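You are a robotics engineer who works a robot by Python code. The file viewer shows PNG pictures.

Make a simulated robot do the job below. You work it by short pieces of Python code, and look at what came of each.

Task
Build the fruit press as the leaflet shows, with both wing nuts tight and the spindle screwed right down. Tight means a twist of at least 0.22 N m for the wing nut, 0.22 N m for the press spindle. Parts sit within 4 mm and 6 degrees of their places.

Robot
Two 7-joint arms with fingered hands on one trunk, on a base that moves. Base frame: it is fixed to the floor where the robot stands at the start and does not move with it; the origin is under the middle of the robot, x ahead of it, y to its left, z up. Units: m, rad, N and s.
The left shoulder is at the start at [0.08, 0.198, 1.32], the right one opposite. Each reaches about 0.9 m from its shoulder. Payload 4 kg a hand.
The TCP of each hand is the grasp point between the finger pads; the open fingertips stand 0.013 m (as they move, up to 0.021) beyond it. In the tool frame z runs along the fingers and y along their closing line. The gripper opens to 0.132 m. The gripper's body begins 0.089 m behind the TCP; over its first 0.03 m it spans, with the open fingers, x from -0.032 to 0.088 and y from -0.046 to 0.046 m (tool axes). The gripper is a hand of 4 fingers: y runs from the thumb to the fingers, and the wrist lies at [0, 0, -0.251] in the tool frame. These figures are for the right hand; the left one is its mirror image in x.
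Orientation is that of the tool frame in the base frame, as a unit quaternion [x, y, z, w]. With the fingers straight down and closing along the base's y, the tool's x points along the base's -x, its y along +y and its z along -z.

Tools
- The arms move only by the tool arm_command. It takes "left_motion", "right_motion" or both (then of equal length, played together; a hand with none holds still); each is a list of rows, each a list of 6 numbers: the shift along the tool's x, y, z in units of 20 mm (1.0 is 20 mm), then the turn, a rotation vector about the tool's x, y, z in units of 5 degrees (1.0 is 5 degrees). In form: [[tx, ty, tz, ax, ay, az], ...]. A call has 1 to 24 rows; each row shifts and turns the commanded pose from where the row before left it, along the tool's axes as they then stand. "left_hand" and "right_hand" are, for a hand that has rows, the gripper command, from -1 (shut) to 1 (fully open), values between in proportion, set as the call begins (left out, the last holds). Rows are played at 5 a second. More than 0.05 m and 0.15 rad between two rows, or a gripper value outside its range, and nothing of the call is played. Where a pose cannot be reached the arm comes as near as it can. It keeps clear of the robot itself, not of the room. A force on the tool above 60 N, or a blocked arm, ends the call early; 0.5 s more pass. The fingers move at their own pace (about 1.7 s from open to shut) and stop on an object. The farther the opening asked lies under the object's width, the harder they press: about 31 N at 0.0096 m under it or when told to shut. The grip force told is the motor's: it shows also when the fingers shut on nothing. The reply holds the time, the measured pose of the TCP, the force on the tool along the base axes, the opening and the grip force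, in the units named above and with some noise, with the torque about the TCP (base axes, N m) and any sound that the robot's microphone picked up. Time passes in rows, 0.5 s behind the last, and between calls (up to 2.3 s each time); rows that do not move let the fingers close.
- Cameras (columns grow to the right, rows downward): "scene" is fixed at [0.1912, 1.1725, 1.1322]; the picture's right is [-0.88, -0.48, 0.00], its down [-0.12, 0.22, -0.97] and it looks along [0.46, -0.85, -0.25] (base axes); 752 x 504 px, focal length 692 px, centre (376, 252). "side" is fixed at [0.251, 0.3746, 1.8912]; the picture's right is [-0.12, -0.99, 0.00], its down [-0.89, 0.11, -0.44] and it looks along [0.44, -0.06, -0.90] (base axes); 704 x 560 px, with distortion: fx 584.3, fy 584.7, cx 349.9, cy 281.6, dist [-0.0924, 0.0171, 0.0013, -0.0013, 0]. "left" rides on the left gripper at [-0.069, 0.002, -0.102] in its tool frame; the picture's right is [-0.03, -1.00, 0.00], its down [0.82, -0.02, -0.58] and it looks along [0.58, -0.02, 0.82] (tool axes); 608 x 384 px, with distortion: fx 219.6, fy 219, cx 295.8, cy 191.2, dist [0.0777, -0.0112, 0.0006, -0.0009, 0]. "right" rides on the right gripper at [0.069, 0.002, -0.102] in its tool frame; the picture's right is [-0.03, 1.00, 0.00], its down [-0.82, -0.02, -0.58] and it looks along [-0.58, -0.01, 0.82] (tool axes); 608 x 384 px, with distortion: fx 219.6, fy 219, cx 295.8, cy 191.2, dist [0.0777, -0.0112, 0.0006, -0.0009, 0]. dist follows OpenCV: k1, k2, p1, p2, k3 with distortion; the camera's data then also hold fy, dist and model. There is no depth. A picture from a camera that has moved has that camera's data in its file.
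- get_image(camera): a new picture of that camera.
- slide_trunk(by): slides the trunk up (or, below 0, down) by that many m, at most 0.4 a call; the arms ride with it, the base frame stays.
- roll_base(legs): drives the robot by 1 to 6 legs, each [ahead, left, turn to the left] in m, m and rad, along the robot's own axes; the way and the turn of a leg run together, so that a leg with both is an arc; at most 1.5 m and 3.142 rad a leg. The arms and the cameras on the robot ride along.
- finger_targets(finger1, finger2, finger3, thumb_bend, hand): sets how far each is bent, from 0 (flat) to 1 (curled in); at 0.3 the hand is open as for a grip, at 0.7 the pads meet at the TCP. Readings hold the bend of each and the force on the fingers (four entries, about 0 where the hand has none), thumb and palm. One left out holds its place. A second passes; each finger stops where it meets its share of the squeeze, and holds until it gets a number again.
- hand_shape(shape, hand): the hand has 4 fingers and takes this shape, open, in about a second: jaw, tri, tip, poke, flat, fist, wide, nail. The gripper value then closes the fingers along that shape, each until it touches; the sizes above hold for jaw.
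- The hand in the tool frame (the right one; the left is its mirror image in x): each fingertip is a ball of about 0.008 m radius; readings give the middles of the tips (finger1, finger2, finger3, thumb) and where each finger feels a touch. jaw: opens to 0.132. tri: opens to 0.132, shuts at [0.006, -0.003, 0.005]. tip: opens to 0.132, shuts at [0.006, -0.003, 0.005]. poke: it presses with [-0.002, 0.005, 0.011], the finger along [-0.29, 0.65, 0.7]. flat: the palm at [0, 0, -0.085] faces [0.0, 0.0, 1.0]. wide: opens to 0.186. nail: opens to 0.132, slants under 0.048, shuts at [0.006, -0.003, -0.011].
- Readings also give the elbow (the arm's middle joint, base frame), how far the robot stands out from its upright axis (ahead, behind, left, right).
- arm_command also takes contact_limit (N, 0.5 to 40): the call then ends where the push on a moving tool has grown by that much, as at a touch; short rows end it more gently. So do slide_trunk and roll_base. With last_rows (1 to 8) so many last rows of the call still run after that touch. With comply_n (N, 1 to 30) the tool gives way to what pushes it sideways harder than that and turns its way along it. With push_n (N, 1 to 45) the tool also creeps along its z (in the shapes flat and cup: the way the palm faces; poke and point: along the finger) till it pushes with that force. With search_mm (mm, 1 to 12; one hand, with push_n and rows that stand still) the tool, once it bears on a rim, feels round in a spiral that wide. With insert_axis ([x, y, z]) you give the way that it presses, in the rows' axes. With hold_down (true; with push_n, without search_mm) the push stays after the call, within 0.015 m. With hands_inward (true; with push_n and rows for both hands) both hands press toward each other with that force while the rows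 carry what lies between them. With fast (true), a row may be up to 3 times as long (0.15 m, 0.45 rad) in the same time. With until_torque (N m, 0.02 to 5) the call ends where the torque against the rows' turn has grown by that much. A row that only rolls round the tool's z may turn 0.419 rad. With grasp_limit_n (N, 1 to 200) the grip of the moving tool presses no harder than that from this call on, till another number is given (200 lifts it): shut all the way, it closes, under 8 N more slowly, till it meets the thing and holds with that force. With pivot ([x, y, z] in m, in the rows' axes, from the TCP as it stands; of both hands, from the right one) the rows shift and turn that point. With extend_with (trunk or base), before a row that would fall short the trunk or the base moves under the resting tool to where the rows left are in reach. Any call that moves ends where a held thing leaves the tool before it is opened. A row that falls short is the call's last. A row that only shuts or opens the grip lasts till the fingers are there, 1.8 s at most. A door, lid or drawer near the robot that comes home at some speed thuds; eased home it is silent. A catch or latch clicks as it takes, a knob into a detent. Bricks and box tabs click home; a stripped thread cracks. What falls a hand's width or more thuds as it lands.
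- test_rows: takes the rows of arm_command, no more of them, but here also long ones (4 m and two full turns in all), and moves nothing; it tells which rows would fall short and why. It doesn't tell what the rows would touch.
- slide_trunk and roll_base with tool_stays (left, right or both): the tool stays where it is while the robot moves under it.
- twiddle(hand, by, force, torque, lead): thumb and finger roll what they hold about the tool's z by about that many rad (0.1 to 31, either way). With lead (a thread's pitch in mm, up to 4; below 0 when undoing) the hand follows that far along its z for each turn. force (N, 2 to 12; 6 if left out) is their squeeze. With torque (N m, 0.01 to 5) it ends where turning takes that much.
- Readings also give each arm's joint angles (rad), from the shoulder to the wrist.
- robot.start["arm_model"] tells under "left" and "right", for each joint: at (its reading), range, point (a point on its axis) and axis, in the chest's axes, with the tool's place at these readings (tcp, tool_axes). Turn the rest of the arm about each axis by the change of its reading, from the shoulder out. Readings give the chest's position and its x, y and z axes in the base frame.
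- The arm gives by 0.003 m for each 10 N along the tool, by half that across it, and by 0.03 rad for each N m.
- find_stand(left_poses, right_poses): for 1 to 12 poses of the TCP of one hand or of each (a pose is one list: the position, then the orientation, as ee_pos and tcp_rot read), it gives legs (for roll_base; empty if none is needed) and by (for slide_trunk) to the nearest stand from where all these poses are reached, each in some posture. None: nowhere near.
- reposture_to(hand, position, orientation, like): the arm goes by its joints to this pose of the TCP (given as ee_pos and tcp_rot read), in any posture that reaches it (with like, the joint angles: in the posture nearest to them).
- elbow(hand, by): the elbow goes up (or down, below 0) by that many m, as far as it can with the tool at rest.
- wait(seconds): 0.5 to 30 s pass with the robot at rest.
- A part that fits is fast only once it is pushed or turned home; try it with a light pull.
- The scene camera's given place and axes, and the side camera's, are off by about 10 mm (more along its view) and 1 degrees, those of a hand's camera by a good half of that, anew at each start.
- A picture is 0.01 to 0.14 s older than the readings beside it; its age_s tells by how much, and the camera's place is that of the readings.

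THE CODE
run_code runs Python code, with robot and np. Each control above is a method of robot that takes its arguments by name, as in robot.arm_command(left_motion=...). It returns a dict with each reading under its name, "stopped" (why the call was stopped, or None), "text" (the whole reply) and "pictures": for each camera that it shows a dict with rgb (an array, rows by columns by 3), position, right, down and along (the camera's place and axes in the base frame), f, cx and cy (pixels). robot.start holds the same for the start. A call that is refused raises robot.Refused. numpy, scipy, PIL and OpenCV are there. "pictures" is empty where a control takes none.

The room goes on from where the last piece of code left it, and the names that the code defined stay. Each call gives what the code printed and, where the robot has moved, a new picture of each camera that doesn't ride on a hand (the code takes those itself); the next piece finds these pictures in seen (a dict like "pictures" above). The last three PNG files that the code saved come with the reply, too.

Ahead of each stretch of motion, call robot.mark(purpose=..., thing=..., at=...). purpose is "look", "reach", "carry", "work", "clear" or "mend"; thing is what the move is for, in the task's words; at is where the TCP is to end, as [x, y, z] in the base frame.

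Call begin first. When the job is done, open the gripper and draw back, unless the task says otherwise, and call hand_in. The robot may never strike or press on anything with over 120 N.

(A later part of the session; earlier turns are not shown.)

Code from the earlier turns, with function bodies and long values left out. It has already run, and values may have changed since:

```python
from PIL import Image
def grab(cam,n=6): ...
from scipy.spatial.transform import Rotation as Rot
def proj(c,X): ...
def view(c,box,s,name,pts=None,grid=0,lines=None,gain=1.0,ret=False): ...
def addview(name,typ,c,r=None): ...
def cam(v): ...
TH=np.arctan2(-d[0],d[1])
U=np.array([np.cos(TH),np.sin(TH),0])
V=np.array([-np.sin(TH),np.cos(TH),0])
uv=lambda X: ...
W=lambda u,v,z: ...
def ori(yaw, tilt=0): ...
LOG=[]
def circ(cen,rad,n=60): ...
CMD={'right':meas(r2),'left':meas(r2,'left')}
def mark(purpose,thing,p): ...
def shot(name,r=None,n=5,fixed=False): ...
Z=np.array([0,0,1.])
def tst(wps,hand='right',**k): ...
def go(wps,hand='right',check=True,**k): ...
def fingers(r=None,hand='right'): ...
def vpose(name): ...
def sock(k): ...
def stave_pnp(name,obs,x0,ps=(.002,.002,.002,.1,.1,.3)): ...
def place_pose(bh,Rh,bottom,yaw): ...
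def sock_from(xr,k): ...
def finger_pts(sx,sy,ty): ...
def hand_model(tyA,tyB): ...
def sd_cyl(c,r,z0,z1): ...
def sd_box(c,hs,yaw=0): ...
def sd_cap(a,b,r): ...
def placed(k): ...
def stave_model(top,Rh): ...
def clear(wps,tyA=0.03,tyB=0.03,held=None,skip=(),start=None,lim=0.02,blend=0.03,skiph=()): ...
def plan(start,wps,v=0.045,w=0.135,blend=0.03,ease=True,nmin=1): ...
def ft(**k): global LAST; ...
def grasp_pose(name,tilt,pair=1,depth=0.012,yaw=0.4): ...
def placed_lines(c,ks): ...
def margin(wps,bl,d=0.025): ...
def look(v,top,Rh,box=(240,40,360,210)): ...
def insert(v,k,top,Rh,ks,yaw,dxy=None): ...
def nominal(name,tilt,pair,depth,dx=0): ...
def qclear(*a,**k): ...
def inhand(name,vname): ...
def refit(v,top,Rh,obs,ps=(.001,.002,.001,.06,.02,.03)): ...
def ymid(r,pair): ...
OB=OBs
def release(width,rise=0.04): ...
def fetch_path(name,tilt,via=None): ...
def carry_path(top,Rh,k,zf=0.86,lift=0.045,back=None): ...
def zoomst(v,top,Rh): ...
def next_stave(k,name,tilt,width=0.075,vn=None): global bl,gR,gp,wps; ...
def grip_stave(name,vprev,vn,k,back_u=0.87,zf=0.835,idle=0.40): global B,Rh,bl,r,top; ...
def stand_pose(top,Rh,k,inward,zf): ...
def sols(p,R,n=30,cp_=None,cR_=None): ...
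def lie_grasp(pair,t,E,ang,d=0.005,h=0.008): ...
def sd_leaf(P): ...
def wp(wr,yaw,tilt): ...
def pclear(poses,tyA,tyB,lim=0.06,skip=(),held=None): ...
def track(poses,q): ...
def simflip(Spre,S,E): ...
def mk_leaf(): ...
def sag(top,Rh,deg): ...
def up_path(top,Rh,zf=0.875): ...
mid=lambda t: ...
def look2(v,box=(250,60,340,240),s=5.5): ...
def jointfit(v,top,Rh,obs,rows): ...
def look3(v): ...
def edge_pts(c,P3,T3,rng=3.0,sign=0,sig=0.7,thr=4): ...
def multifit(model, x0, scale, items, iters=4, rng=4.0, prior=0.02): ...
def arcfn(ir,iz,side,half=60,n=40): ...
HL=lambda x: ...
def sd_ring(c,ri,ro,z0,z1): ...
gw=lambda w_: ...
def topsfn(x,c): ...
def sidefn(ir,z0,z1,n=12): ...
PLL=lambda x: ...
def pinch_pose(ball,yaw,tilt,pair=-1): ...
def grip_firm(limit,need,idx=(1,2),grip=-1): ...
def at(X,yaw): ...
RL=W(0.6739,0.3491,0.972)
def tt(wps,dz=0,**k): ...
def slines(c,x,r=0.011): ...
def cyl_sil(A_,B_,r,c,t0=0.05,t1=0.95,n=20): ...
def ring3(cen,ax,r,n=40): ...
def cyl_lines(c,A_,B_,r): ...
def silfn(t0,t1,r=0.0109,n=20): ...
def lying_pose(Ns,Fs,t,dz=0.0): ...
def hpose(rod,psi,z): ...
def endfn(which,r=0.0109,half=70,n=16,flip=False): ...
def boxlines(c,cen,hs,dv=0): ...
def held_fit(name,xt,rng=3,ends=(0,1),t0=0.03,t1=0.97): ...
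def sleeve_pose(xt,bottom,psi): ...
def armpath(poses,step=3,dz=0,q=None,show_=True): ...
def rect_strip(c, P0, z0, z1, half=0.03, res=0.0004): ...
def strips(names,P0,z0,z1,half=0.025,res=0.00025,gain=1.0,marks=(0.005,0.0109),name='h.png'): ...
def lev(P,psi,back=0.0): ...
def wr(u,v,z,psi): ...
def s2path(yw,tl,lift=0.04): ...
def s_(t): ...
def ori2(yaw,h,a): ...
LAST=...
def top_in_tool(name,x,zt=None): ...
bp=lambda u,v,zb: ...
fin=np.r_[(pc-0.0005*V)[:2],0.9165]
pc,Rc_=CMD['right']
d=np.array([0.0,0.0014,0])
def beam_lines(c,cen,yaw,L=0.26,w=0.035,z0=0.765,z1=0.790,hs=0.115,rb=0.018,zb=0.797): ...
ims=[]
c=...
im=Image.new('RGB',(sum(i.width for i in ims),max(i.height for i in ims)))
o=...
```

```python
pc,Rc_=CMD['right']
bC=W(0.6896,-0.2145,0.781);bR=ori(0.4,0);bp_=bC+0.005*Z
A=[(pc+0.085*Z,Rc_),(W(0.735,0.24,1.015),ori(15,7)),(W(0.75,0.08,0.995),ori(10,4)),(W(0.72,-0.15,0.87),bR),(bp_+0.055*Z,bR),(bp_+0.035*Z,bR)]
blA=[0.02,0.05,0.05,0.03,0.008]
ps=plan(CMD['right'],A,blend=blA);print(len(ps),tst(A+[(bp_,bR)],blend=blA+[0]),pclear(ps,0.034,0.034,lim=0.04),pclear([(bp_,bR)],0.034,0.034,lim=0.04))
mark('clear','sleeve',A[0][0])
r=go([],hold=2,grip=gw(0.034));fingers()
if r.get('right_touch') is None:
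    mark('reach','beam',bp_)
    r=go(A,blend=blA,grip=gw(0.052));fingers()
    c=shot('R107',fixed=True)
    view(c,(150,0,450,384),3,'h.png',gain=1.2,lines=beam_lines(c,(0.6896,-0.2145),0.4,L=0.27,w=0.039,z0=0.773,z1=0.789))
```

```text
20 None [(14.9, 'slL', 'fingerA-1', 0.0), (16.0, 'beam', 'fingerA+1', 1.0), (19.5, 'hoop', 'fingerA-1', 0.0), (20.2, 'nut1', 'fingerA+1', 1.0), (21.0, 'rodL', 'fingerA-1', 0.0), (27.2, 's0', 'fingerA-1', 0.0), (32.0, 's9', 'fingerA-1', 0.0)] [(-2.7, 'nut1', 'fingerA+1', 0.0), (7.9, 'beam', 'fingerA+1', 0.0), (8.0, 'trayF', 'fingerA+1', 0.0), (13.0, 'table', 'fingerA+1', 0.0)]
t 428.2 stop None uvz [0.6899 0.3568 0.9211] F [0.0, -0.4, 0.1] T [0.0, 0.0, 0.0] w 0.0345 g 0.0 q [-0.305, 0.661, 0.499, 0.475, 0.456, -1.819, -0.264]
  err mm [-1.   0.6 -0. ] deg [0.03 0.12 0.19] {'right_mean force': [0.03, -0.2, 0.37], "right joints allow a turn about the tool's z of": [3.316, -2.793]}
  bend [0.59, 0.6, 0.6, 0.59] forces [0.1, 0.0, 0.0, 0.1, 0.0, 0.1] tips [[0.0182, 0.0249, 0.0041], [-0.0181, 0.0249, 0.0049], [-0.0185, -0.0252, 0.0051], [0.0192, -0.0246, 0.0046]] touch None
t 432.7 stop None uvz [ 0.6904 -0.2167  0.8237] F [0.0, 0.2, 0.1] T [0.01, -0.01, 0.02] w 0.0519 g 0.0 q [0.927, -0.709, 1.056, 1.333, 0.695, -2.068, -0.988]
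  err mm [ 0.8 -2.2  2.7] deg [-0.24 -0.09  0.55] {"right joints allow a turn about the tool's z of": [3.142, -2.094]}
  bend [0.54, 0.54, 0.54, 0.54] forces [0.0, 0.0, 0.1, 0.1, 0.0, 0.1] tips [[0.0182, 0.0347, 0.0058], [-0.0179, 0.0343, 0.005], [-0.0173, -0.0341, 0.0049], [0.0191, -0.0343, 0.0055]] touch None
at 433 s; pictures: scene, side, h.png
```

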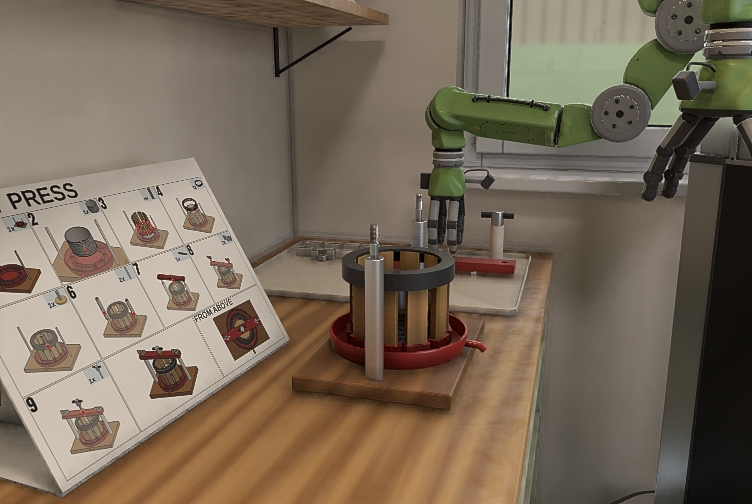

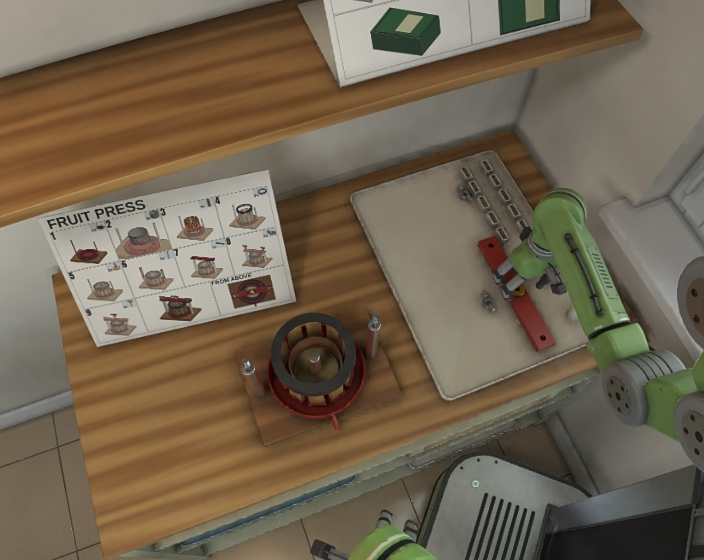

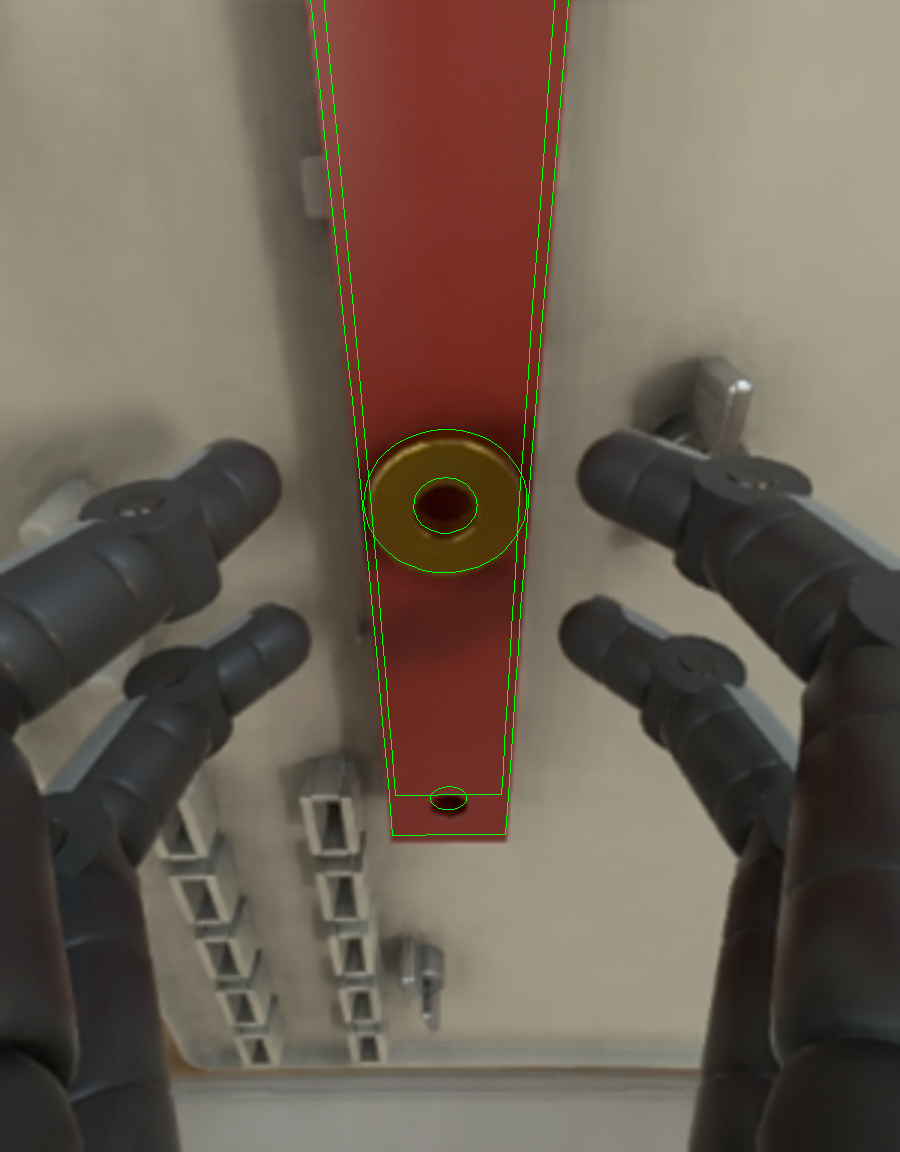

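```python
# params: cx,cy,yaw(base),ztop,halfw,zbush,rbush,halfL,halfhole
def bfr(y): a=np.array([np.cos(y[2]),np.sin(y[2]),0]);return np.array([y[0],y[1],0]),a,np.cross(Z,a)
def b_edge(sg,s0,s1,n=30):
    def mk(x,c):
        def g(y):
            C,a,b=bfr(y);return C+np.linspace(s0,s1,n)[:,None]*a+sg*y[4]*b+y[3]*Z,np.tile(a,(n,1))
        return g
    return mk
def b_end(sg,n=10):
    def mk(x,c):
        def g(y):
            C,a,b=bfr(y);return C+sg*y[7]*a+np.linspace(-.015,.015,n)[:,None]*b+y[3]*Z,np.tile(b,(n,1))
        return g
    return mk
def b_hole(sg,r=0.006,n=24):
    def mk(x,c):
        def g(y):
            C,a,b=bfr(y);t=np.linspace(0,2*np.pi,n,endpoint=False)[:,None];return C+sg*y[8]*a+r*(np.cos(t)*a+np.sin(t)*b)+y[3]*Z,-np.sin(t)*a+np.cos(t)*b
        return g
    return mk
xb0=np.array([*W(0.6905,-0.2143,0)[:2],TH+np.radians(0.4),0.790,0.0195,0.798,0.017,0.135,0.115])
it=[('R107',b_edge(1,-0.075,0.13),1),('R107',b_edge(-1,-0.075,0.13),1),('R107',b_end(1),1),('R107',b_hole(1),0.5),('R107',arcfn(6,5,'far',100,30),1),('R107',arcfn(6,5,'near',60,16),0.5)]
for v_ in ('R84','R87','R98','R99'):
    it+=[(v_,b_edge(1,-0.04,0.10),0.5),(v_,arcfn(6,5,'far',100,30),0.5)]
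it+=[('R87',b_end(1),0.5),('R87',b_hole(1),0.5),('R99',b_hole(1),0.5)]
xb=multifit(None,xb0,[.002,.002,.005,.002,.001,.002,.001,.002,.0003],it,rng=3,prior=0.2)
def bshow(x): print('cen',uv(np.r_[x[:2],0])[:2].round(4),'yaw',round(np.degrees(x[2]-TH),2),x[3:].round(4))
bshow(xb)
xb1=multifit(None,xb,[.002,.002,.005,.00001,.001,.00001,.001,.002,.002],it[:6],rng=2,prior=0.2);bshow(xb1)
p,R=vpose('R107');print('tool',R.T@(np.r_[xb1[:2],xb1[3]]-p),'tool yaw',np.degrees(np.arctan2(-uv(R[:,0])[1],-uv(R[:,0])[0])))
```

```text
[('R107', 30, 0.2), ('R107', 14, 0.19), ('R107', 10, 0.19), ('R107', 24, 0.41), ('R107', 17, 0.19), ('R107', 15, 0.4), ('R84', 17, 1.09), ('R84', 9, 0.51), ('R87', 22, 0.44), ('R87', 13, 1.11), ('R98', 22, 0.19), ('R98', 28, 0.79), ('R99', 17, 0.11), ('R99', 25, 0.21), ('R87', 9, 1.13), ('R87', 24, 0.65), ('R99', 24, 0.35)]
cen [ 0.6896 -0.2146] yaw 0.37 [0.7915 0.0197 0.7999 0.0169 0.1356 0.115 ]
[('R107', 30, 0.21), ('R107', 14, 0.23), ('R107', 10, 0.1), ('R107', 24, 0.25), ('R107', 17, 0.13), ('R107', 16, 0.19)]
cen [ 0.6895 -0.2145] yaw 0.43 [0.7915 0.0197 0.7999 0.0171 0.1359 0.1156]
tool [0.001  0.0027 0.0332] tool yaw 0.9006745903612837
at 433 s; pictures: none, as the robot has not moved
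```

```python
pc,Rc_=CMD['right'];Rn=Rot.from_rotvec(np.radians(-0.5)*Z).as_matrix()@Rc_
d=R@np.array([0.0003,0.0027,0])*[1,1,0]
r=go([(pc+d-0.012*Z,Rn),(pc+d-0.0365*Z,Rn)],v=0.02,blend=0.005,contact_limit=3);fingers()
c=shot('R108');p,R=vpose('R108')
it2=[('R108',b_edge(1,-0.05,0.13),1),('R108',b_edge(-1,-0.05,0.13),1),('R108',b_end(1),1),('R108',b_hole(1),0.5),('R108',arcfn(6,5,'far',100,30),1),('R108',arcfn(6,5,'near',60,16),0.5)]
xb2=multifit(None,xb1,[.002,.002,.005,.00001,.001,.00001,.001,.002,.002],it2,rng=3,prior=0.2);bshow(xb2)
print('tool',R.T@(np.r_[xb2[:2],xb2[3]]-p),'tool yaw',np.degrees(np.arctan2(-uv(R[:,0])[1],-uv(R[:,0])[0])))
view(c,(150,0,450,384),3,'h.png',gain=1.2,lines=beam_lines(c,uv(np.r_[xb2[:2],0]),np.degrees(xb2[2]-TH),L=0.272,w=0.0395,z0=0.7915,z1=0.7915,zb=0.80,rb=0.017))
```

```text
t 435.3 stop None uvz [ 0.6898 -0.2133  0.7858] F [0.2, 0.3, 1.4] T [0.03, 0.0, 0.01] w 0.0519 g 0.0 q [0.913, -0.653, 0.96, 1.283, 0.623, -1.936, -1.035]
  err mm [ 0.6 -1.5  1.3] deg [-0.35 -0.07  0.48] {"right joints allow a turn about the tool's z of": [4.014, -1.92]}
  bend [0.54, 0.54, 0.54, 0.54] forces [0.1, 0.0, 0.0, 0.1, 0.0, 0.0] tips [[0.0182, 0.0347, 0.0058], [-0.0179, 0.0343, 0.005], [-0.0173, -0.0341, 0.0049], [0.0191, -0.0343, 0.0055]] touch None
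[('R108', 28, 0.21), ('R108', 16, 0.21), ('R108', 10, 0.12), ('R108', 24, 0.19), ('R108', 30, 0.19), ('R108', 16, 0.27)]
cen [ 0.6882 -0.2146] yaw 0.36 [0.7915 0.0196 0.7999 0.0169 0.1349 0.1149]
tool [ 0.0018 -0.0011 -0.0045] tool yaw 0.32184926468750996
at 435 s; pictures: scene, side, h.png
```

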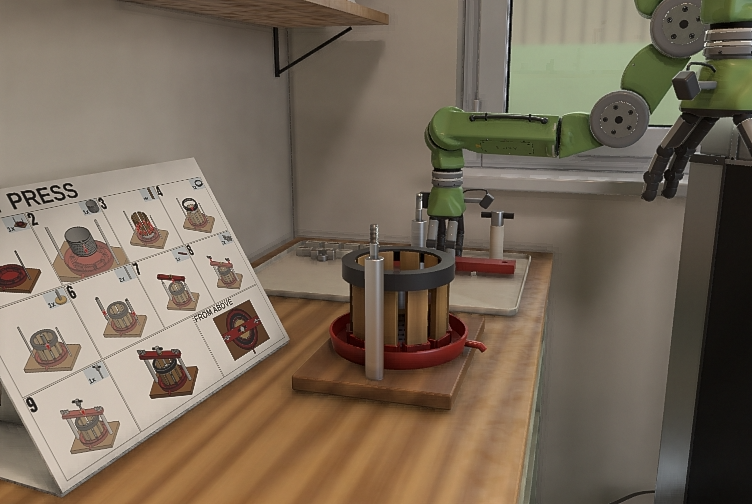

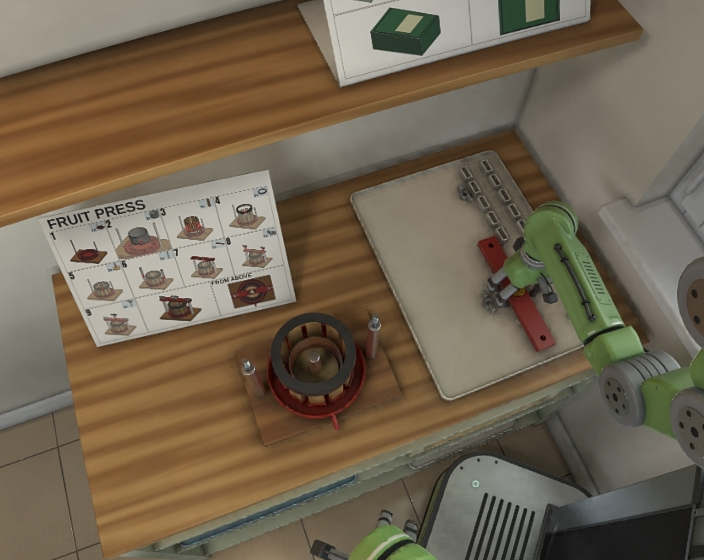

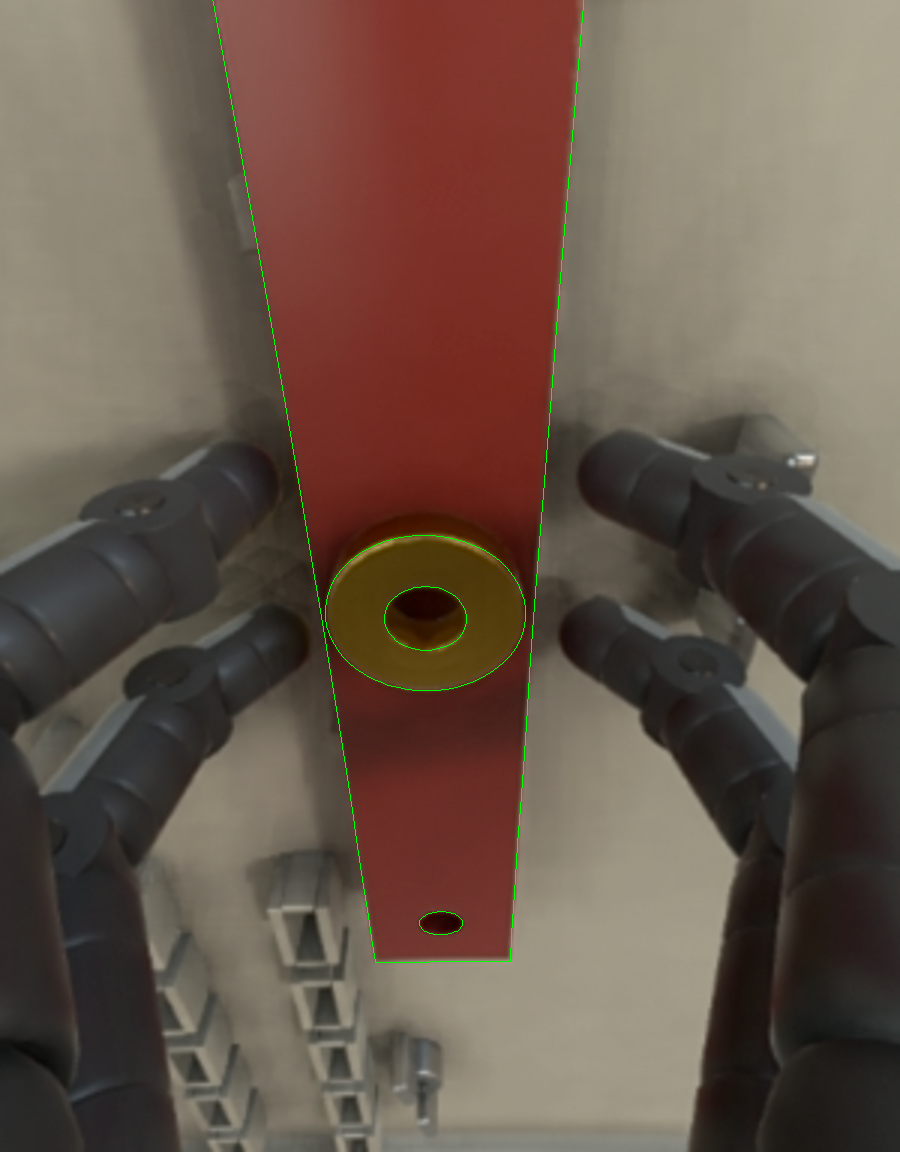

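```python
r=grip_firm(22,14,idx=(0,1,2,4))
c=shot('R109');p,R=vpose('R109')
def beam_in_tool(name,xprev,ztop_tool=None,s0=-0.05):
    it2=[(name,b_edge(1,s0,0.13),1),(name,b_edge(-1,s0,0.13),1),(name,b_end(1),1),(name,b_hole(1),0.5),(name,arcfn(6,5,'far',100,30),1),(name,arcfn(6,5,'near',60,16),0.5)]
    x=multifit(None,xprev,[.002,.002,.005,.00001,.001,.00001,.001,.002,.002],it2,rng=3,prior=0.2);bshow(x)
    p,R=vpose(name);C,a,b=bfr(x);Ct=R.T@(C+x[3]*Z-p);Bt=R.T@np.c_[a,b,Z];print('tool',Ct.round(4),'axis',Bt[:,0].round(4));return x,Ct,Bt
xb3,Ct,Bt=beam_in_tool('R109',xb2)
```

```text
t 436.9 stop None uvz [ 0.691  -0.2121  0.7857] F [0.7, -1.2, -0.4] T [-0.01, -0.02, 0.0] w 0.0355 g 21.9 q [0.911, -0.649, 0.956, 1.279, 0.621, -1.934, -1.037]
  bend [0.6, 0.6, 0.6, 0.59] forces [19.1, 19.0, 19.7, 0.0, 19.7, 0.0] tips [[0.0176, 0.0242, 0.0049], [-0.0176, 0.0244, 0.0052], [-0.0183, -0.0251, 0.0058], [0.019, -0.025, 0.0041]] touch [[0.0187, 0.0188, 0.0047], [-0.018, 0.0192, 0.0052], [-0.0184, -0.0209, 0.0051], [0.019, -0.0217, 0.0046]]
[('R109', 30, 0.2), ('R109', 17, 0.3), ('R109', 10, 0.1), ('R109', 24, 0.3), ('R109', 30, 0.2), ('R109', 15, 0.17)]
cen [ 0.6884 -0.2134] yaw 0.2 [0.7915 0.0197 0.7999 0.017  0.1346 0.115 ]
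tool [ 0.0019 -0.0008 -0.0053] axis [-1.     -0.0011 -0.0004]
at 437 s; pictures: scene, side
```

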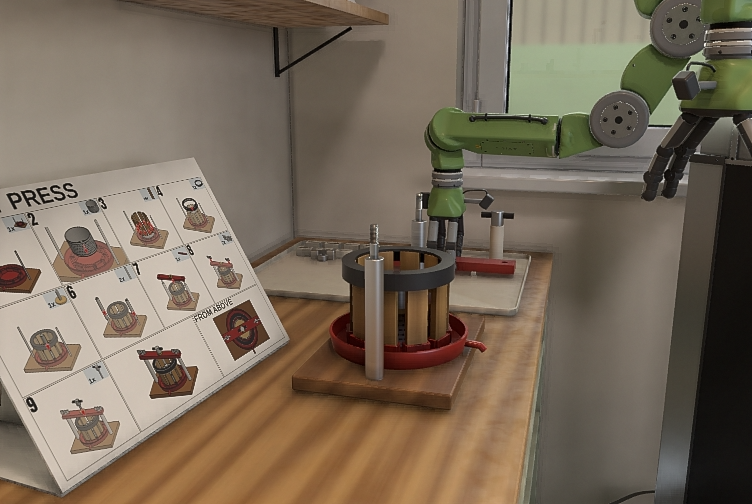

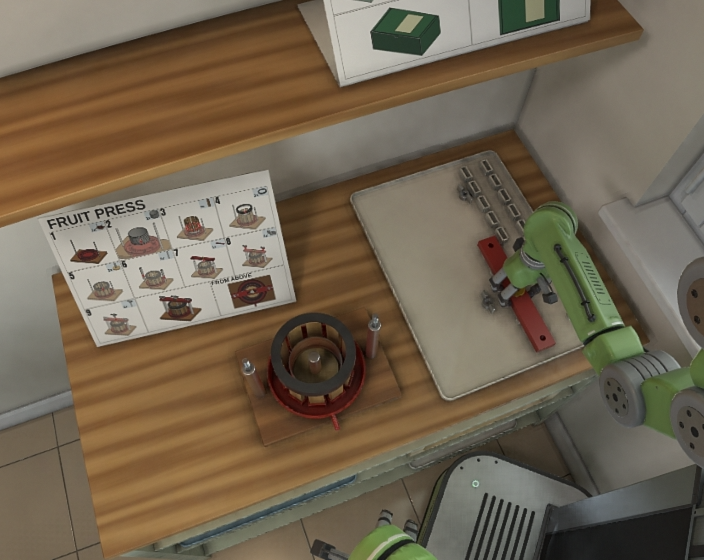

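```python
mark('carry','beam',W(0.6725,0.234,0.943))
pc,Rc_=CMD['right'];p9=vpose('R109')[0]
r=go([(pc+0.035*Z,Rc_)],v=0.02,hold=1);fingers()
c=shot('R110',fixed=True);p,R=vpose('R110')
def xfrom(Ct,Bt,name,x):
    p,R=vpose(name);C=p+R@Ct;a=R@Bt[:,0];y=x.copy();y[:2]=C[:2];y[2]=np.arctan2(a[1],a[0]);y[3]=C[2];y[5]=C[2]+0.0084;return y
xb4,Ct4,Bt4=beam_in_tool('R110',xfrom(Ct,Bt,'R110',xb3))
cS=cam('R110S');L=beam_lines(cS,uv(np.r_[xb4[:2],0]),np.degrees(xb4[2]-TH),L=0.271,w=0.0395,z0=xb4[3]-0.018,z1=xb4[3],zb=xb4[5],rb=0.017)
view(cS,(370,210,530,290),7,'s.png',gain=1.2,lines=L)
```

```text
t 438.3 stop None uvz [ 0.6903 -0.2129  0.8203] F [0.5, 0.2, -5.0] T [-0.04, 0.01, -0.03] w 0.0355 g 21.9 q [0.913, -0.712, 1.056, 1.328, 0.684, -2.053, -0.974]
  err mm [ 1.  -1.1  0.8] deg [-0.23  0.03  0.48] {"right joints allow a turn about the tool's z of": [2.793, -2.094]}
  bend [0.6, 0.6, 0.6, 0.59] forces [19.1, 19.2, 19.2, 0.1, 19.2, 0.1] tips [[0.0176, 0.0242, 0.0049], [-0.0176, 0.0244, 0.0052], [-0.0183, -0.0251, 0.0058], [0.019, -0.025, 0.0041]] touch [[0.018, 0.0194, 0.0055], [-0.0178, 0.0198, 0.0049], [-0.0182, -0.0212, 0.0049], [0.0181, -0.021, 0.0046]]
[('R110', 30, 0.2), ('R110', 28, 0.3), ('R110', 10, 0.08), ('R110', 24, 0.22), ('R110', 29, 0.2), ('R110', 14, 0.37)]
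cen [ 0.6879 -0.2144] yaw 0.29 [0.826  0.0197 0.8344 0.0169 0.1348 0.1151]
tool [ 0.002  -0.0008 -0.0053] axis [-1.     -0.001   0.0003]
at 438 s; pictures: scene, side, s.png
```

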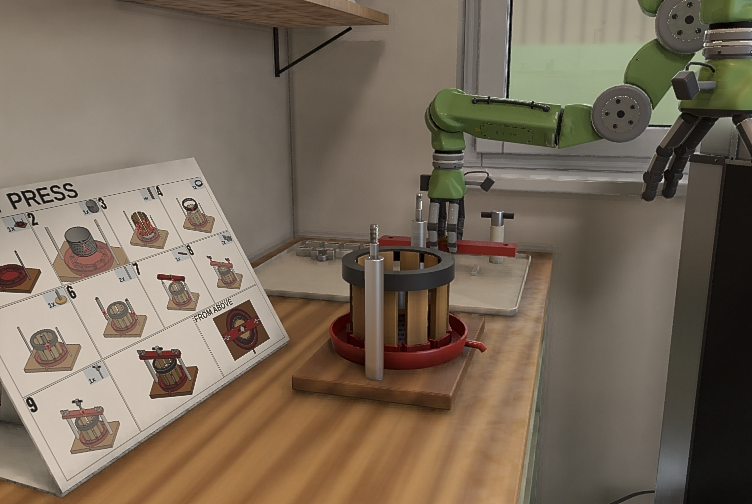

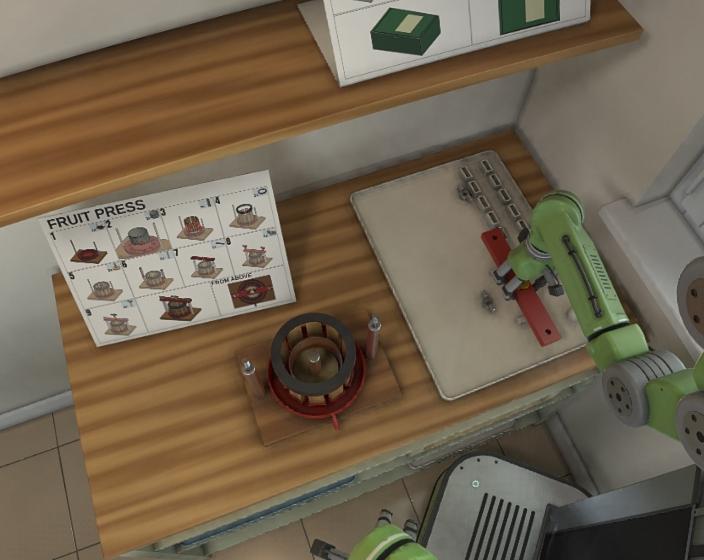

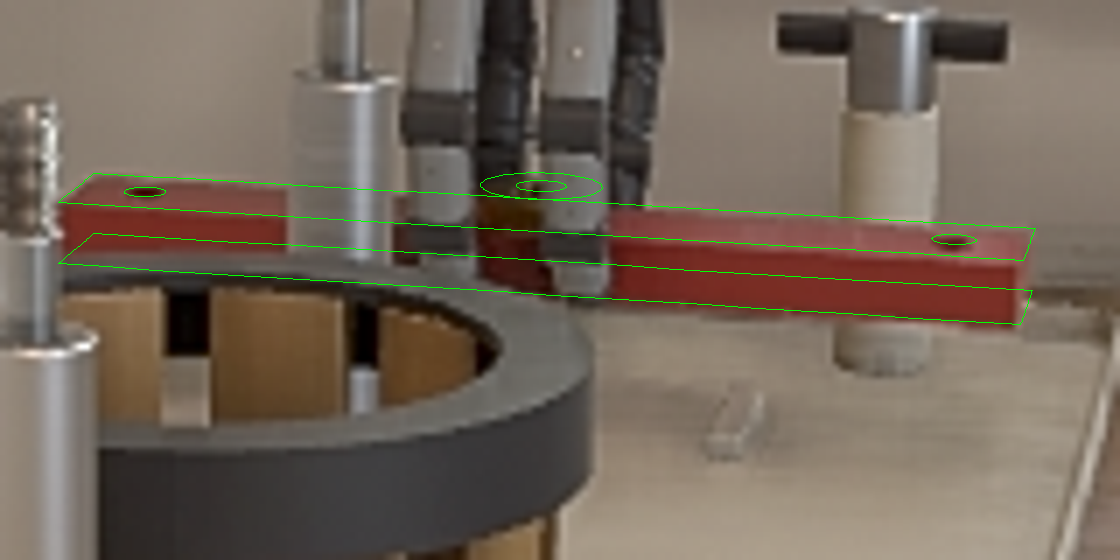

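```python
Ct=np.array([0.0014,-0.0008,-0.0053]);Bt=Bt4.copy()
bm=[[Ct[0]+sx,Ct[1]+sy,Ct[2]+0.009,0.010] for sx in np.linspace(-0.126,0.126,19) for sy in (-0.01,0.01)]
def beam_pose(u,v,zbot,head):
    a=np.cos(np.radians(head))*U+np.sin(np.radians(head))*V;R=np.c_[a,np.cross(Z,a),Z]@Bt.T
    return W(u,v,zbot+0.018)-R@Ct,R
e=beam_pose(0.6727,0.2352,0.981,-90.55)
B=[(W(0.70,-0.17,0.88),ori(-5,0)),(W(0.735,-0.04,0.985),ori(-35,0)),(W(0.725,0.10,1.025),ori(-68,0)),(e[0]+0.02*Z,e[1]),e];bl=[0.03,0.05,0.05,0.012]
ps=plan(CMD['right'],B,blend=bl,v=0.04);print(len(ps),tst(B+[(e[0]-0.052*Z,e[1])],blend=bl+[0]));o=pclear(ps[:-3],0.025,0.025,lim=0.05,held=bm,skip=('beam',));print(o)
assert o[0][0]>12
r=go(B,blend=bl,v=0.04,hold=1);fingers();OB.pop('beam',None)
c=shot('R111',fixed=True);addview('R111D','side',grab('side',10)[0],LAST)
xb5,Ct5,Bt5=beam_in_tool('R111',xfrom(Ct4,Bt4,'R111',xb4))
cS=cam('R111S');L=beam_lines(cS,uv(np.r_[xb5[:2],0]),np.degrees(xb5[2]-TH),L=0.271,w=0.0395,z0=xb5[3]-0.018,z1=xb5[3],zb=xb5[5],rb=0.017)
view(cS,(335,150,465,270),8,'s.png',gain=1.2,lines=L)
cD=cam('R111D');L=beam_lines(cD,uv(np.r_[xb5[:2],0]),np.degrees(xb5[2]-TH),L=0.271,w=0.0395,z0=xb5[3]-0.018,z1=xb5[3],zb=xb5[5],rb=0.017)
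view(cD,(215,270,415,410),6,'d.png',gain=1.2,lines=L)
view(c,(200,150,400,384),4,'h.png',gain=1.2)
```

```text
18 None
[(18.4, 'rodR', 'held', 0.57), (29.0, 'nut1', 'fingerA+1', 0.0), (31.7, 'rodL', 'held', 1.0)]
t 439.7 stop stopped in row 4 (right hand): the arm was blocked (upper arm on the robot's body); the commanded pose is now the measured one uvz [ 0.6987 -0.183   0.8629] F [-0.2, -0.2, -5.8] T [0.02, -0.02, -0.01] w 0.0355 g 21.9 q [0.813, -0.759, 1.204, 1.314, 0.771, -2.196, -0.723]
  err mm [0. 0. 0.] deg [0. 0. 0.] {"right joints allow a turn about the tool's z of": [0.0, -2.443], 'the right upper arm leant on something, up to 53 N': '', 'hardest press of base, trunk or arm so far': '49 N', 'stops so far': 1}
  bend [0.6, 0.6, 0.6, 0.59] forces [19.5, 19.4, 19.4, 0.0, 19.7, 0.0] tips [[0.0176, 0.0242, 0.0049], [-0.0176, 0.0244, 0.0052], [-0.0183, -0.0251, 0.0058], [0.019, -0.025, 0.0041]] touch [[0.0173, 0.0198, 0.0047], [-0.0175, 0.019, 0.0047], [-0.0186, -0.0202, 0.0044], [0.019, -0.0201, 0.0052]]
[('R111', 28, 0.2), ('R111', 28, 0.3), ('R111', 10, 0.11), ('R111', 24, 0.26), ('R111', 22, 0.15), ('R111', 15, 0.2)]
cen [ 0.6963 -0.1847] yaw -3.77 [0.869  0.0197 0.8774 0.017  0.1343 0.1147]
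tool [ 0.0021 -0.0007 -0.0053] axis [-1.     -0.0018 -0.002 ]
at 440 s; hardest press of base, trunk or arm so far: 49 N; pictures: scene, side, s.png, d.png, h.png
```

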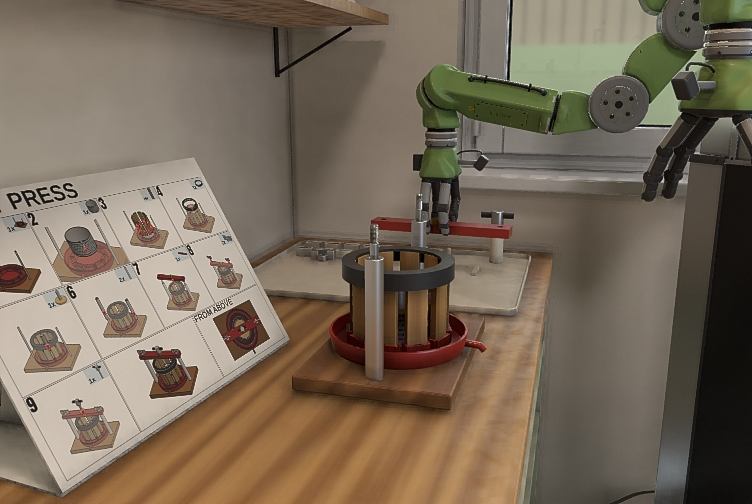

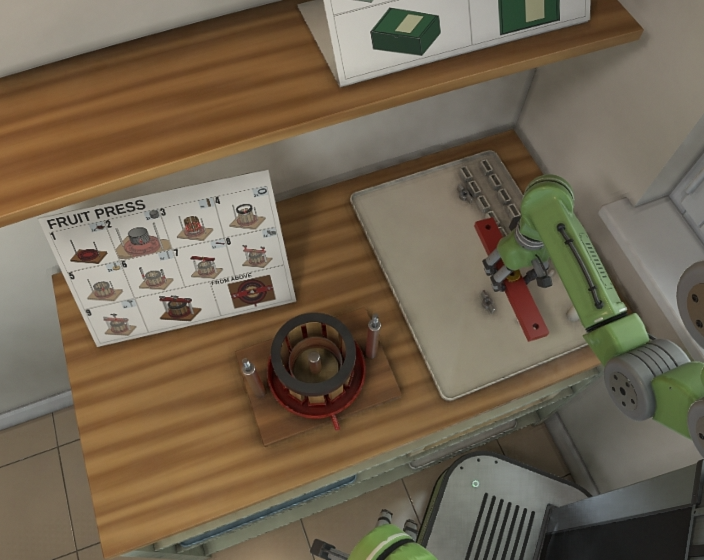

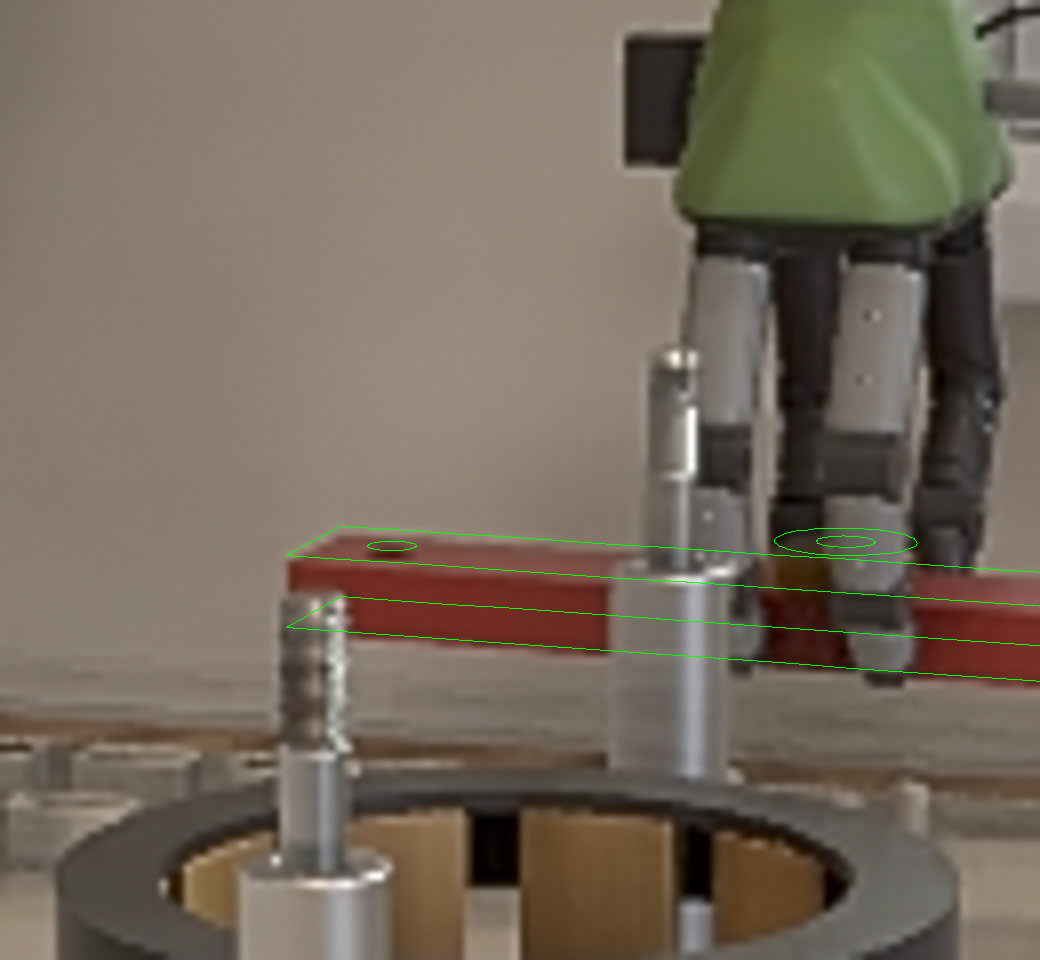

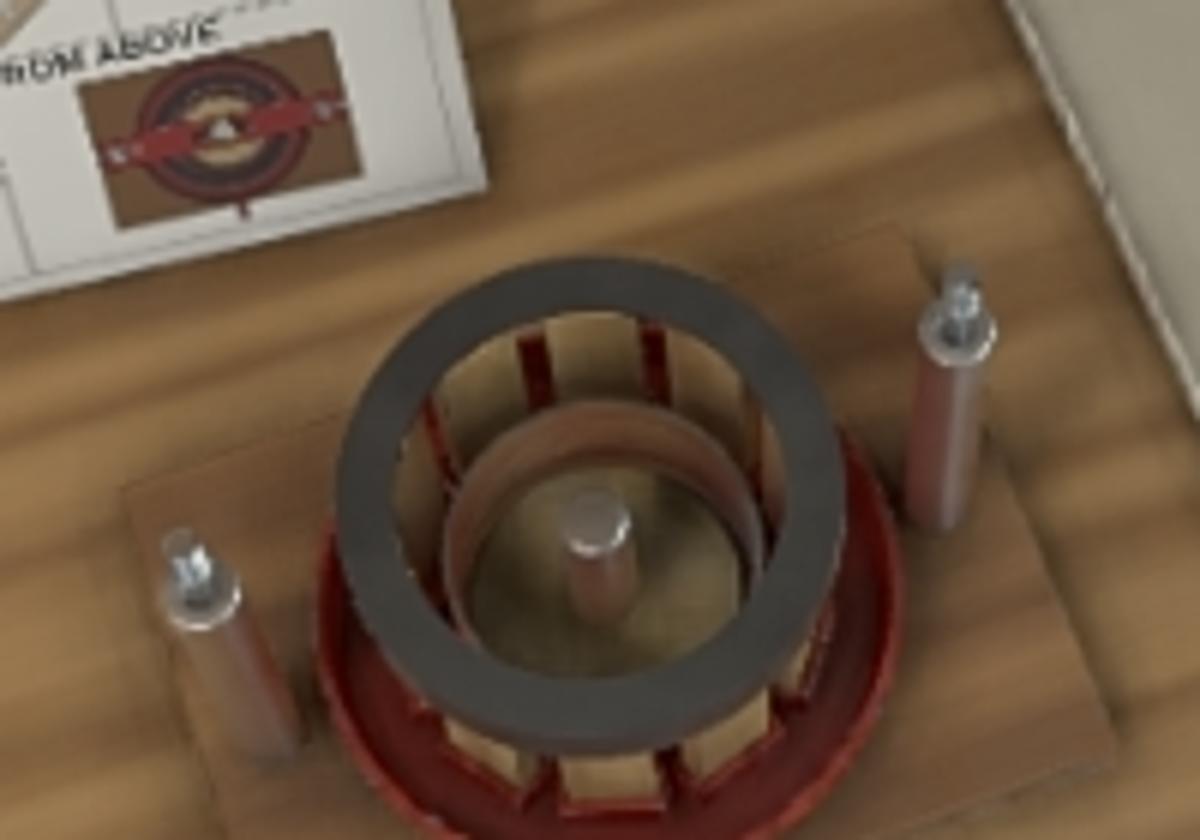

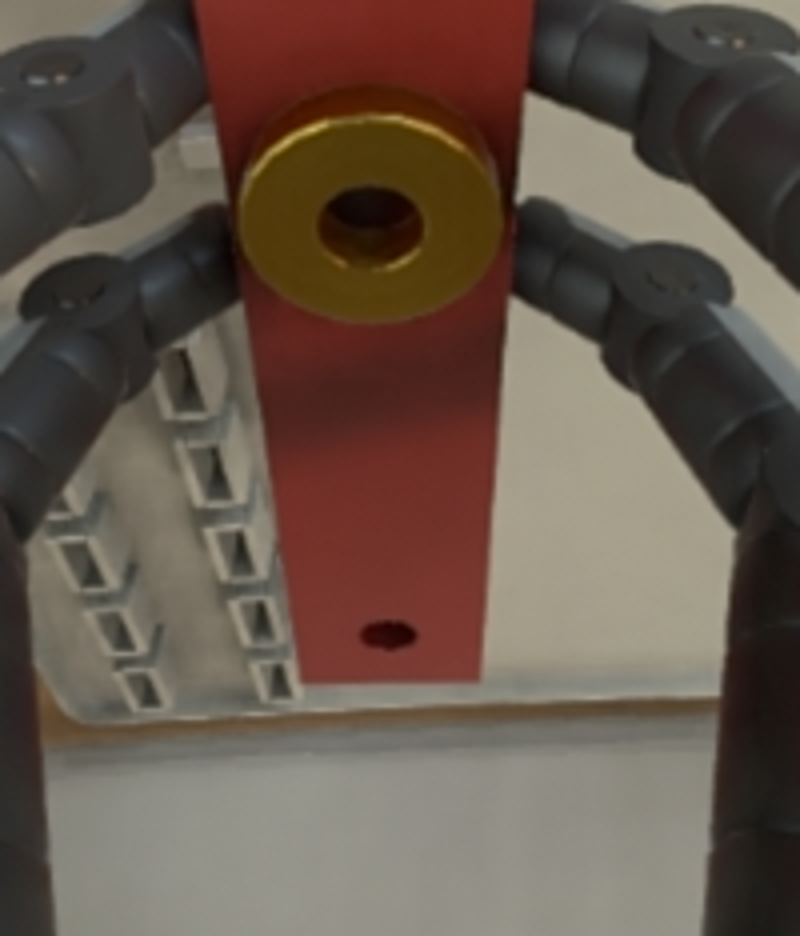

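```python
print(LAST['text'])
qs=np.array([r['right_joint angles'] for r in LOG if 'right_joint angles' in r]);ts=[r['t'] for r in LOG if 'right_joint angles' in r]
i=np.argsort(qs[:,1])[:14]
for k in i: print(ts[k],qs[k])
print(robot.start['arm_model']['right'].keys())
```

```text
t: 439.7
left_ee_pos: [0.2331, 0.325, 1.0034]
left_tcp_rot: [-0.502, 0.865, 0.001, -0.001]
left_force: [-0.4, 0.0, 0.6]
left_wrist_torque: [-0.01, 0.02, 0.02]
left_width: 0.1319
left_finger_force: 0.0
left_shape: jaw
left_bend: [0.3, 0.3, 0.3, 0.3]
left_finger forces: [0.0, 0.0, 0.0, 0.1, 0.0, 0.0]
left_fingertips: [[-0.0188, 0.0744, 0.0053], [0.0185, 0.0745, 0.004], [0.0177, -0.0738, 0.0055], [-0.0182, -0.0735, 0.0051]]
left_joint angles: [-0.052, -1.051, 1.623, 1.485, 1.854, 2.854, -2.806]
left_elbow: [0.0784, 0.0819, 1.1452]
right_ee_pos: [0.7219, -0.0218, 0.8629]
right_tcp_rot: [-0.081, 0.997, -0.002, -0.001]
right_force: [-0.2, -0.2, -5.8]
right_wrist_torque: [0.02, -0.02, -0.01]
right_width: 0.0355
right_finger_force: 21.9
right_shape: wide
right_bend: [0.6, 0.6, 0.6, 0.59]
right_finger forces: [19.5, 19.4, 19.4, 0.0, 19.7, 0.0]
right_fingertips: [[0.0176, 0.0242, 0.0049], [-0.0176, 0.0244, 0.0052], [-0.0183, -0.0251, 0.0058], [0.019, -0.025, 0.0041]]
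right_touch: [[0.0173, 0.0198, 0.0047], [-0.0175, 0.019, 0.0047], [-0.0186, -0.0202, 0.0044], [0.019, -0.0201, 0.0052]]
right_joint angles: [0.813, -0.759, 1.204, 1.314, 0.771, -2.196, -0.723]
right_elbow: [0.4226, -0.0941, 1.0956]
right joints allow a turn about the tool's z of: [0.0, -2.443]
the right upper arm leant on something, up to 53 N
trunk travel left (down, up): [-0.76, 0.08]
robot x, y, heading: [0.2229, -0.0629, 1.053]
stands out: [0.437, 0.275, 0.275, 0.475]
chest position: [0.2235, -0.0637, 1.3518]
chest axes: [[0.4966, 0.868, -0.0009], [-0.868, 0.4966, 0.0009], [0.0012, 0.0003, 1.0]]
hardest press of base, trunk or arm so far: 49 N
stops so far: 1
stopped in row 4 (right hand): the arm was blocked (upper arm on the robot's body); the commanded pose is now the measured one
2.5 [-0.545 -1.011  1.634  1.438  1.847  2.861  0.82 ]
4.5 [-0.545 -1.011  1.634  1.438  1.848  2.861  0.82 ]
6.0 [ 0.106 -0.962  1.412  1.56   1.998  2.697  0.625]
439.7 [ 0.813 -0.759  1.204  1.314  0.771 -2.196 -0.723]
13.4 [ 0.328 -0.714  0.878  1.644  2.318  2.269  0.78 ]
10.9 [ 0.328 -0.714  0.878  1.646  2.318  2.269  0.78 ]
438.3 [ 0.913 -0.712  1.056  1.328  0.684 -2.053 -0.974]
432.7 [ 0.927 -0.709  1.056  1.333  0.695 -2.068 -0.988]
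384.3 [ 0.646 -0.675  1.213  1.286  2.196 -1.899  0.862]
435.3 [ 0.913 -0.653  0.96   1.283  0.623 -1.936 -1.035]
436.4 [ 0.911 -0.651  0.958  1.281  0.621 -1.934 -1.035]
436.9 [ 0.911 -0.649  0.956  1.279  0.621 -1.934 -1.037]
386.3 [ 0.651 -0.646  1.147  1.234  2.199 -1.906  0.775]
9.1 [ 0.415 -0.546  0.895  1.466  2.311  2.281  0.686]
dict_keys(['at', 'range', 'point', 'axis', 'slides', 'tcp', 'tool_axes'])
at 440 s; hardest press of base, trunk or arm so far: 49 N; pictures: none, as the robot has not moved
```

```python
pc,Rc_=CMD['right']
B=[(W(0.765,-0.175,0.868),ori(-6,0)),(W(0.785,-0.03,0.955),ori(-30,0)),(W(0.765,0.10,1.025),ori(-62,0)),(e[0]+0.022*Z,e[1]),e];bl=[0.025,0.05,0.05,0.012]
ps=plan(CMD['right'],B,blend=bl,v=0.035);print(len(ps),tst(B+[(e[0]-0.052*Z,e[1])],blend=bl+[0]));o=pclear(ps[:-3],0.025,0.025,lim=0.05,held=bm);print(o)
q=armpath(ps,step=1)
```

```text
20 None
[(2.4, 'rodR', 'held', 0.56), (31.2, 'rodL', 'held', 1.0), (33.0, 'shelf', 'wrist', 0.5), (35.0, 'slR', 'held', 0.5)]
0 [ 0.71  -0.182  0.864] q [ 0.8  -0.71  1.2   1.27  0.77 -2.2  -0.7 ] e 0.0 elb [ 0.4  -0.19  1.09] w [ 0.71 -0.18  1.12] [(140, 'shelf'), (165, 'spindle')]
1 [ 0.731 -0.179  0.865] q [ 0.8  -0.63  1.2   1.19  0.78 -2.2  -0.68] e 0.0 elb [ 0.43 -0.19  1.09] w [ 0.73 -0.18  1.12] [(124, 'shelf'), (176, 'spindle')]
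2 [ 0.759 -0.171  0.87 ] q [ 0.78 -0.51  1.19  1.09  0.78 -2.21 -0.64] e 0.0 elb [ 0.45 -0.19  1.1 ] w [ 0.76 -0.17  1.12] [(103, 'shelf'), (183, 'spindle')]
3 [ 0.769 -0.145  0.886] q [ 0.71 -0.48  1.24  1.03  0.8  -2.24 -0.46] e 0.0 elb [ 0.47 -0.18  1.11] w [ 0.77 -0.15  1.14] [(84, 'shelf'), (183, 'wallR')]
4 [ 0.773 -0.117  0.903] q [ 0.63 -0.47  1.31  0.98  0.83 -2.28 -0.28] e 0.0 elb [ 0.47 -0.17  1.12] w [ 0.77 -0.12  1.15] [(68, 'shelf'), (178, 'wallR')]
5 [ 0.777 -0.088  0.92 ] q [ 0.56 -0.44  1.36  0.91  0.85 -2.32 -0.1 ] e 0.0 elb [ 0.48 -0.17  1.13] w [ 0.78 -0.09  1.17] [(54, 'shelf'), (173, 'wallR')]
6 [ 0.781 -0.059  0.937] q [ 0.5  -0.4   1.42  0.84  0.87 -2.35  0.07] e 0.0 elb [ 0.49 -0.16  1.14] w [ 0.78 -0.06  1.19] [(40, 'shelf'), (171, 'wallR')]
7 [ 0.782 -0.03   0.954] q [ 0.43 -0.35  1.46  0.75  0.89 -2.37  0.24] e 0.0 elb [ 0.5  -0.15  1.15] w [ 0.78 -0.03  1.21] [(30, 'shelf'), (170, 'wallR')]
8 [ 0.78  -0.001  0.971] q [ 0.37 -0.3   1.51  0.67  0.9  -2.39  0.44] e 0.0 elb [ 0.51 -0.14  1.17] w [ 0.78 -0.    1.22] [(25, 'shelf'), (170, 'wallR')]
9 [0.776 0.028 0.986] q [ 0.3  -0.25  1.55  0.58  0.91 -2.4   0.64] e 0.0 elb [ 0.51 -0.12  1.18] w [0.78 0.03 1.24] [(26, 'shelf'), (171, 'wallR')]
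10 [0.772 0.058 1.002] q [ 0.24 -0.18  1.58  0.48  0.92 -2.41  0.83] e 0.0 elb [ 0.52 -0.11  1.19] w [0.77 0.06 1.25] [(30, 'shelf'), (176, 'wallR')]
11 [0.764 0.088 1.015] q [ 0.17 -0.1   1.59  0.39  0.91 -2.41  1.02] e 0.0 elb [ 0.52 -0.1   1.21] w [0.76 0.09 1.27] [(37, 'shelf'), (182, 'wallR')]
12 [0.751 0.118 1.022] q [ 0.11 -0.04  1.59  0.32  0.9  -2.39  1.2 ] e 0.0 elb [ 0.52 -0.08  1.22] w [0.75 0.12 1.27] [(50, 'shelf'), (183, 'rodR')]
13 [0.733 0.146 1.022] q [ 0.04  0.    1.58  0.27  0.88 -2.36  1.35] e 0.0 elb [ 0.52 -0.07  1.22] w [0.73 0.15 1.27] [(67, 'shelf'), (180, 'rodR')]
14 [0.714 0.174 1.02 ] q [-0.03  0.05  1.56  0.22  0.86 -2.32  1.5 ] e 0.0 elb [ 0.52 -0.06  1.23] w [0.72 0.17 1.27] [(86, 'shelf'), (178, 'rodR')]
15 [0.697 0.199 1.018] q [-0.09  0.1   1.53  0.18  0.84 -2.29  1.63] e 0.0 elb [ 0.51 -0.04  1.23] w [0.7  0.2  1.27] [(103, 'shelf'), (181, 'rodR')]
16 [0.684 0.219 1.017] q [-0.14  0.15  1.5   0.15  0.82 -2.26  1.73] e 0.0 elb [ 0.51 -0.03  1.23] w [0.68 0.22 1.27] [(116, 'shelf'), (186, 'rodR')]
17 [0.675 0.231 1.014] q [-0.17  0.18  1.47  0.13  0.8  -2.24  1.8 ] e 0.0 elb [ 0.51 -0.02  1.24] w [0.68 0.23 1.26] [(124, 'shelf'), (187, 'rodR')]
18 [0.673 0.234 1.001] q [-0.17  0.18  1.44  0.15  0.78 -2.21  1.79] e 0.0002 elb [ 0.51 -0.02  1.23] w [0.67 0.23 1.25] [(126, 'shelf'), (177, 'rodR')]
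19 [0.673 0.234 0.994] q [-0.17  0.17  1.42  0.16  0.77 -2.19  1.78] e 0.0001 elb [ 0.51 -0.02  1.23] w [0.67 0.23 1.25] [(126, 'shelf'), (171, 'rodL')]
at 440 s; hardest press of base, trunk or arm so far: 49 N; pictures: scene, side
```

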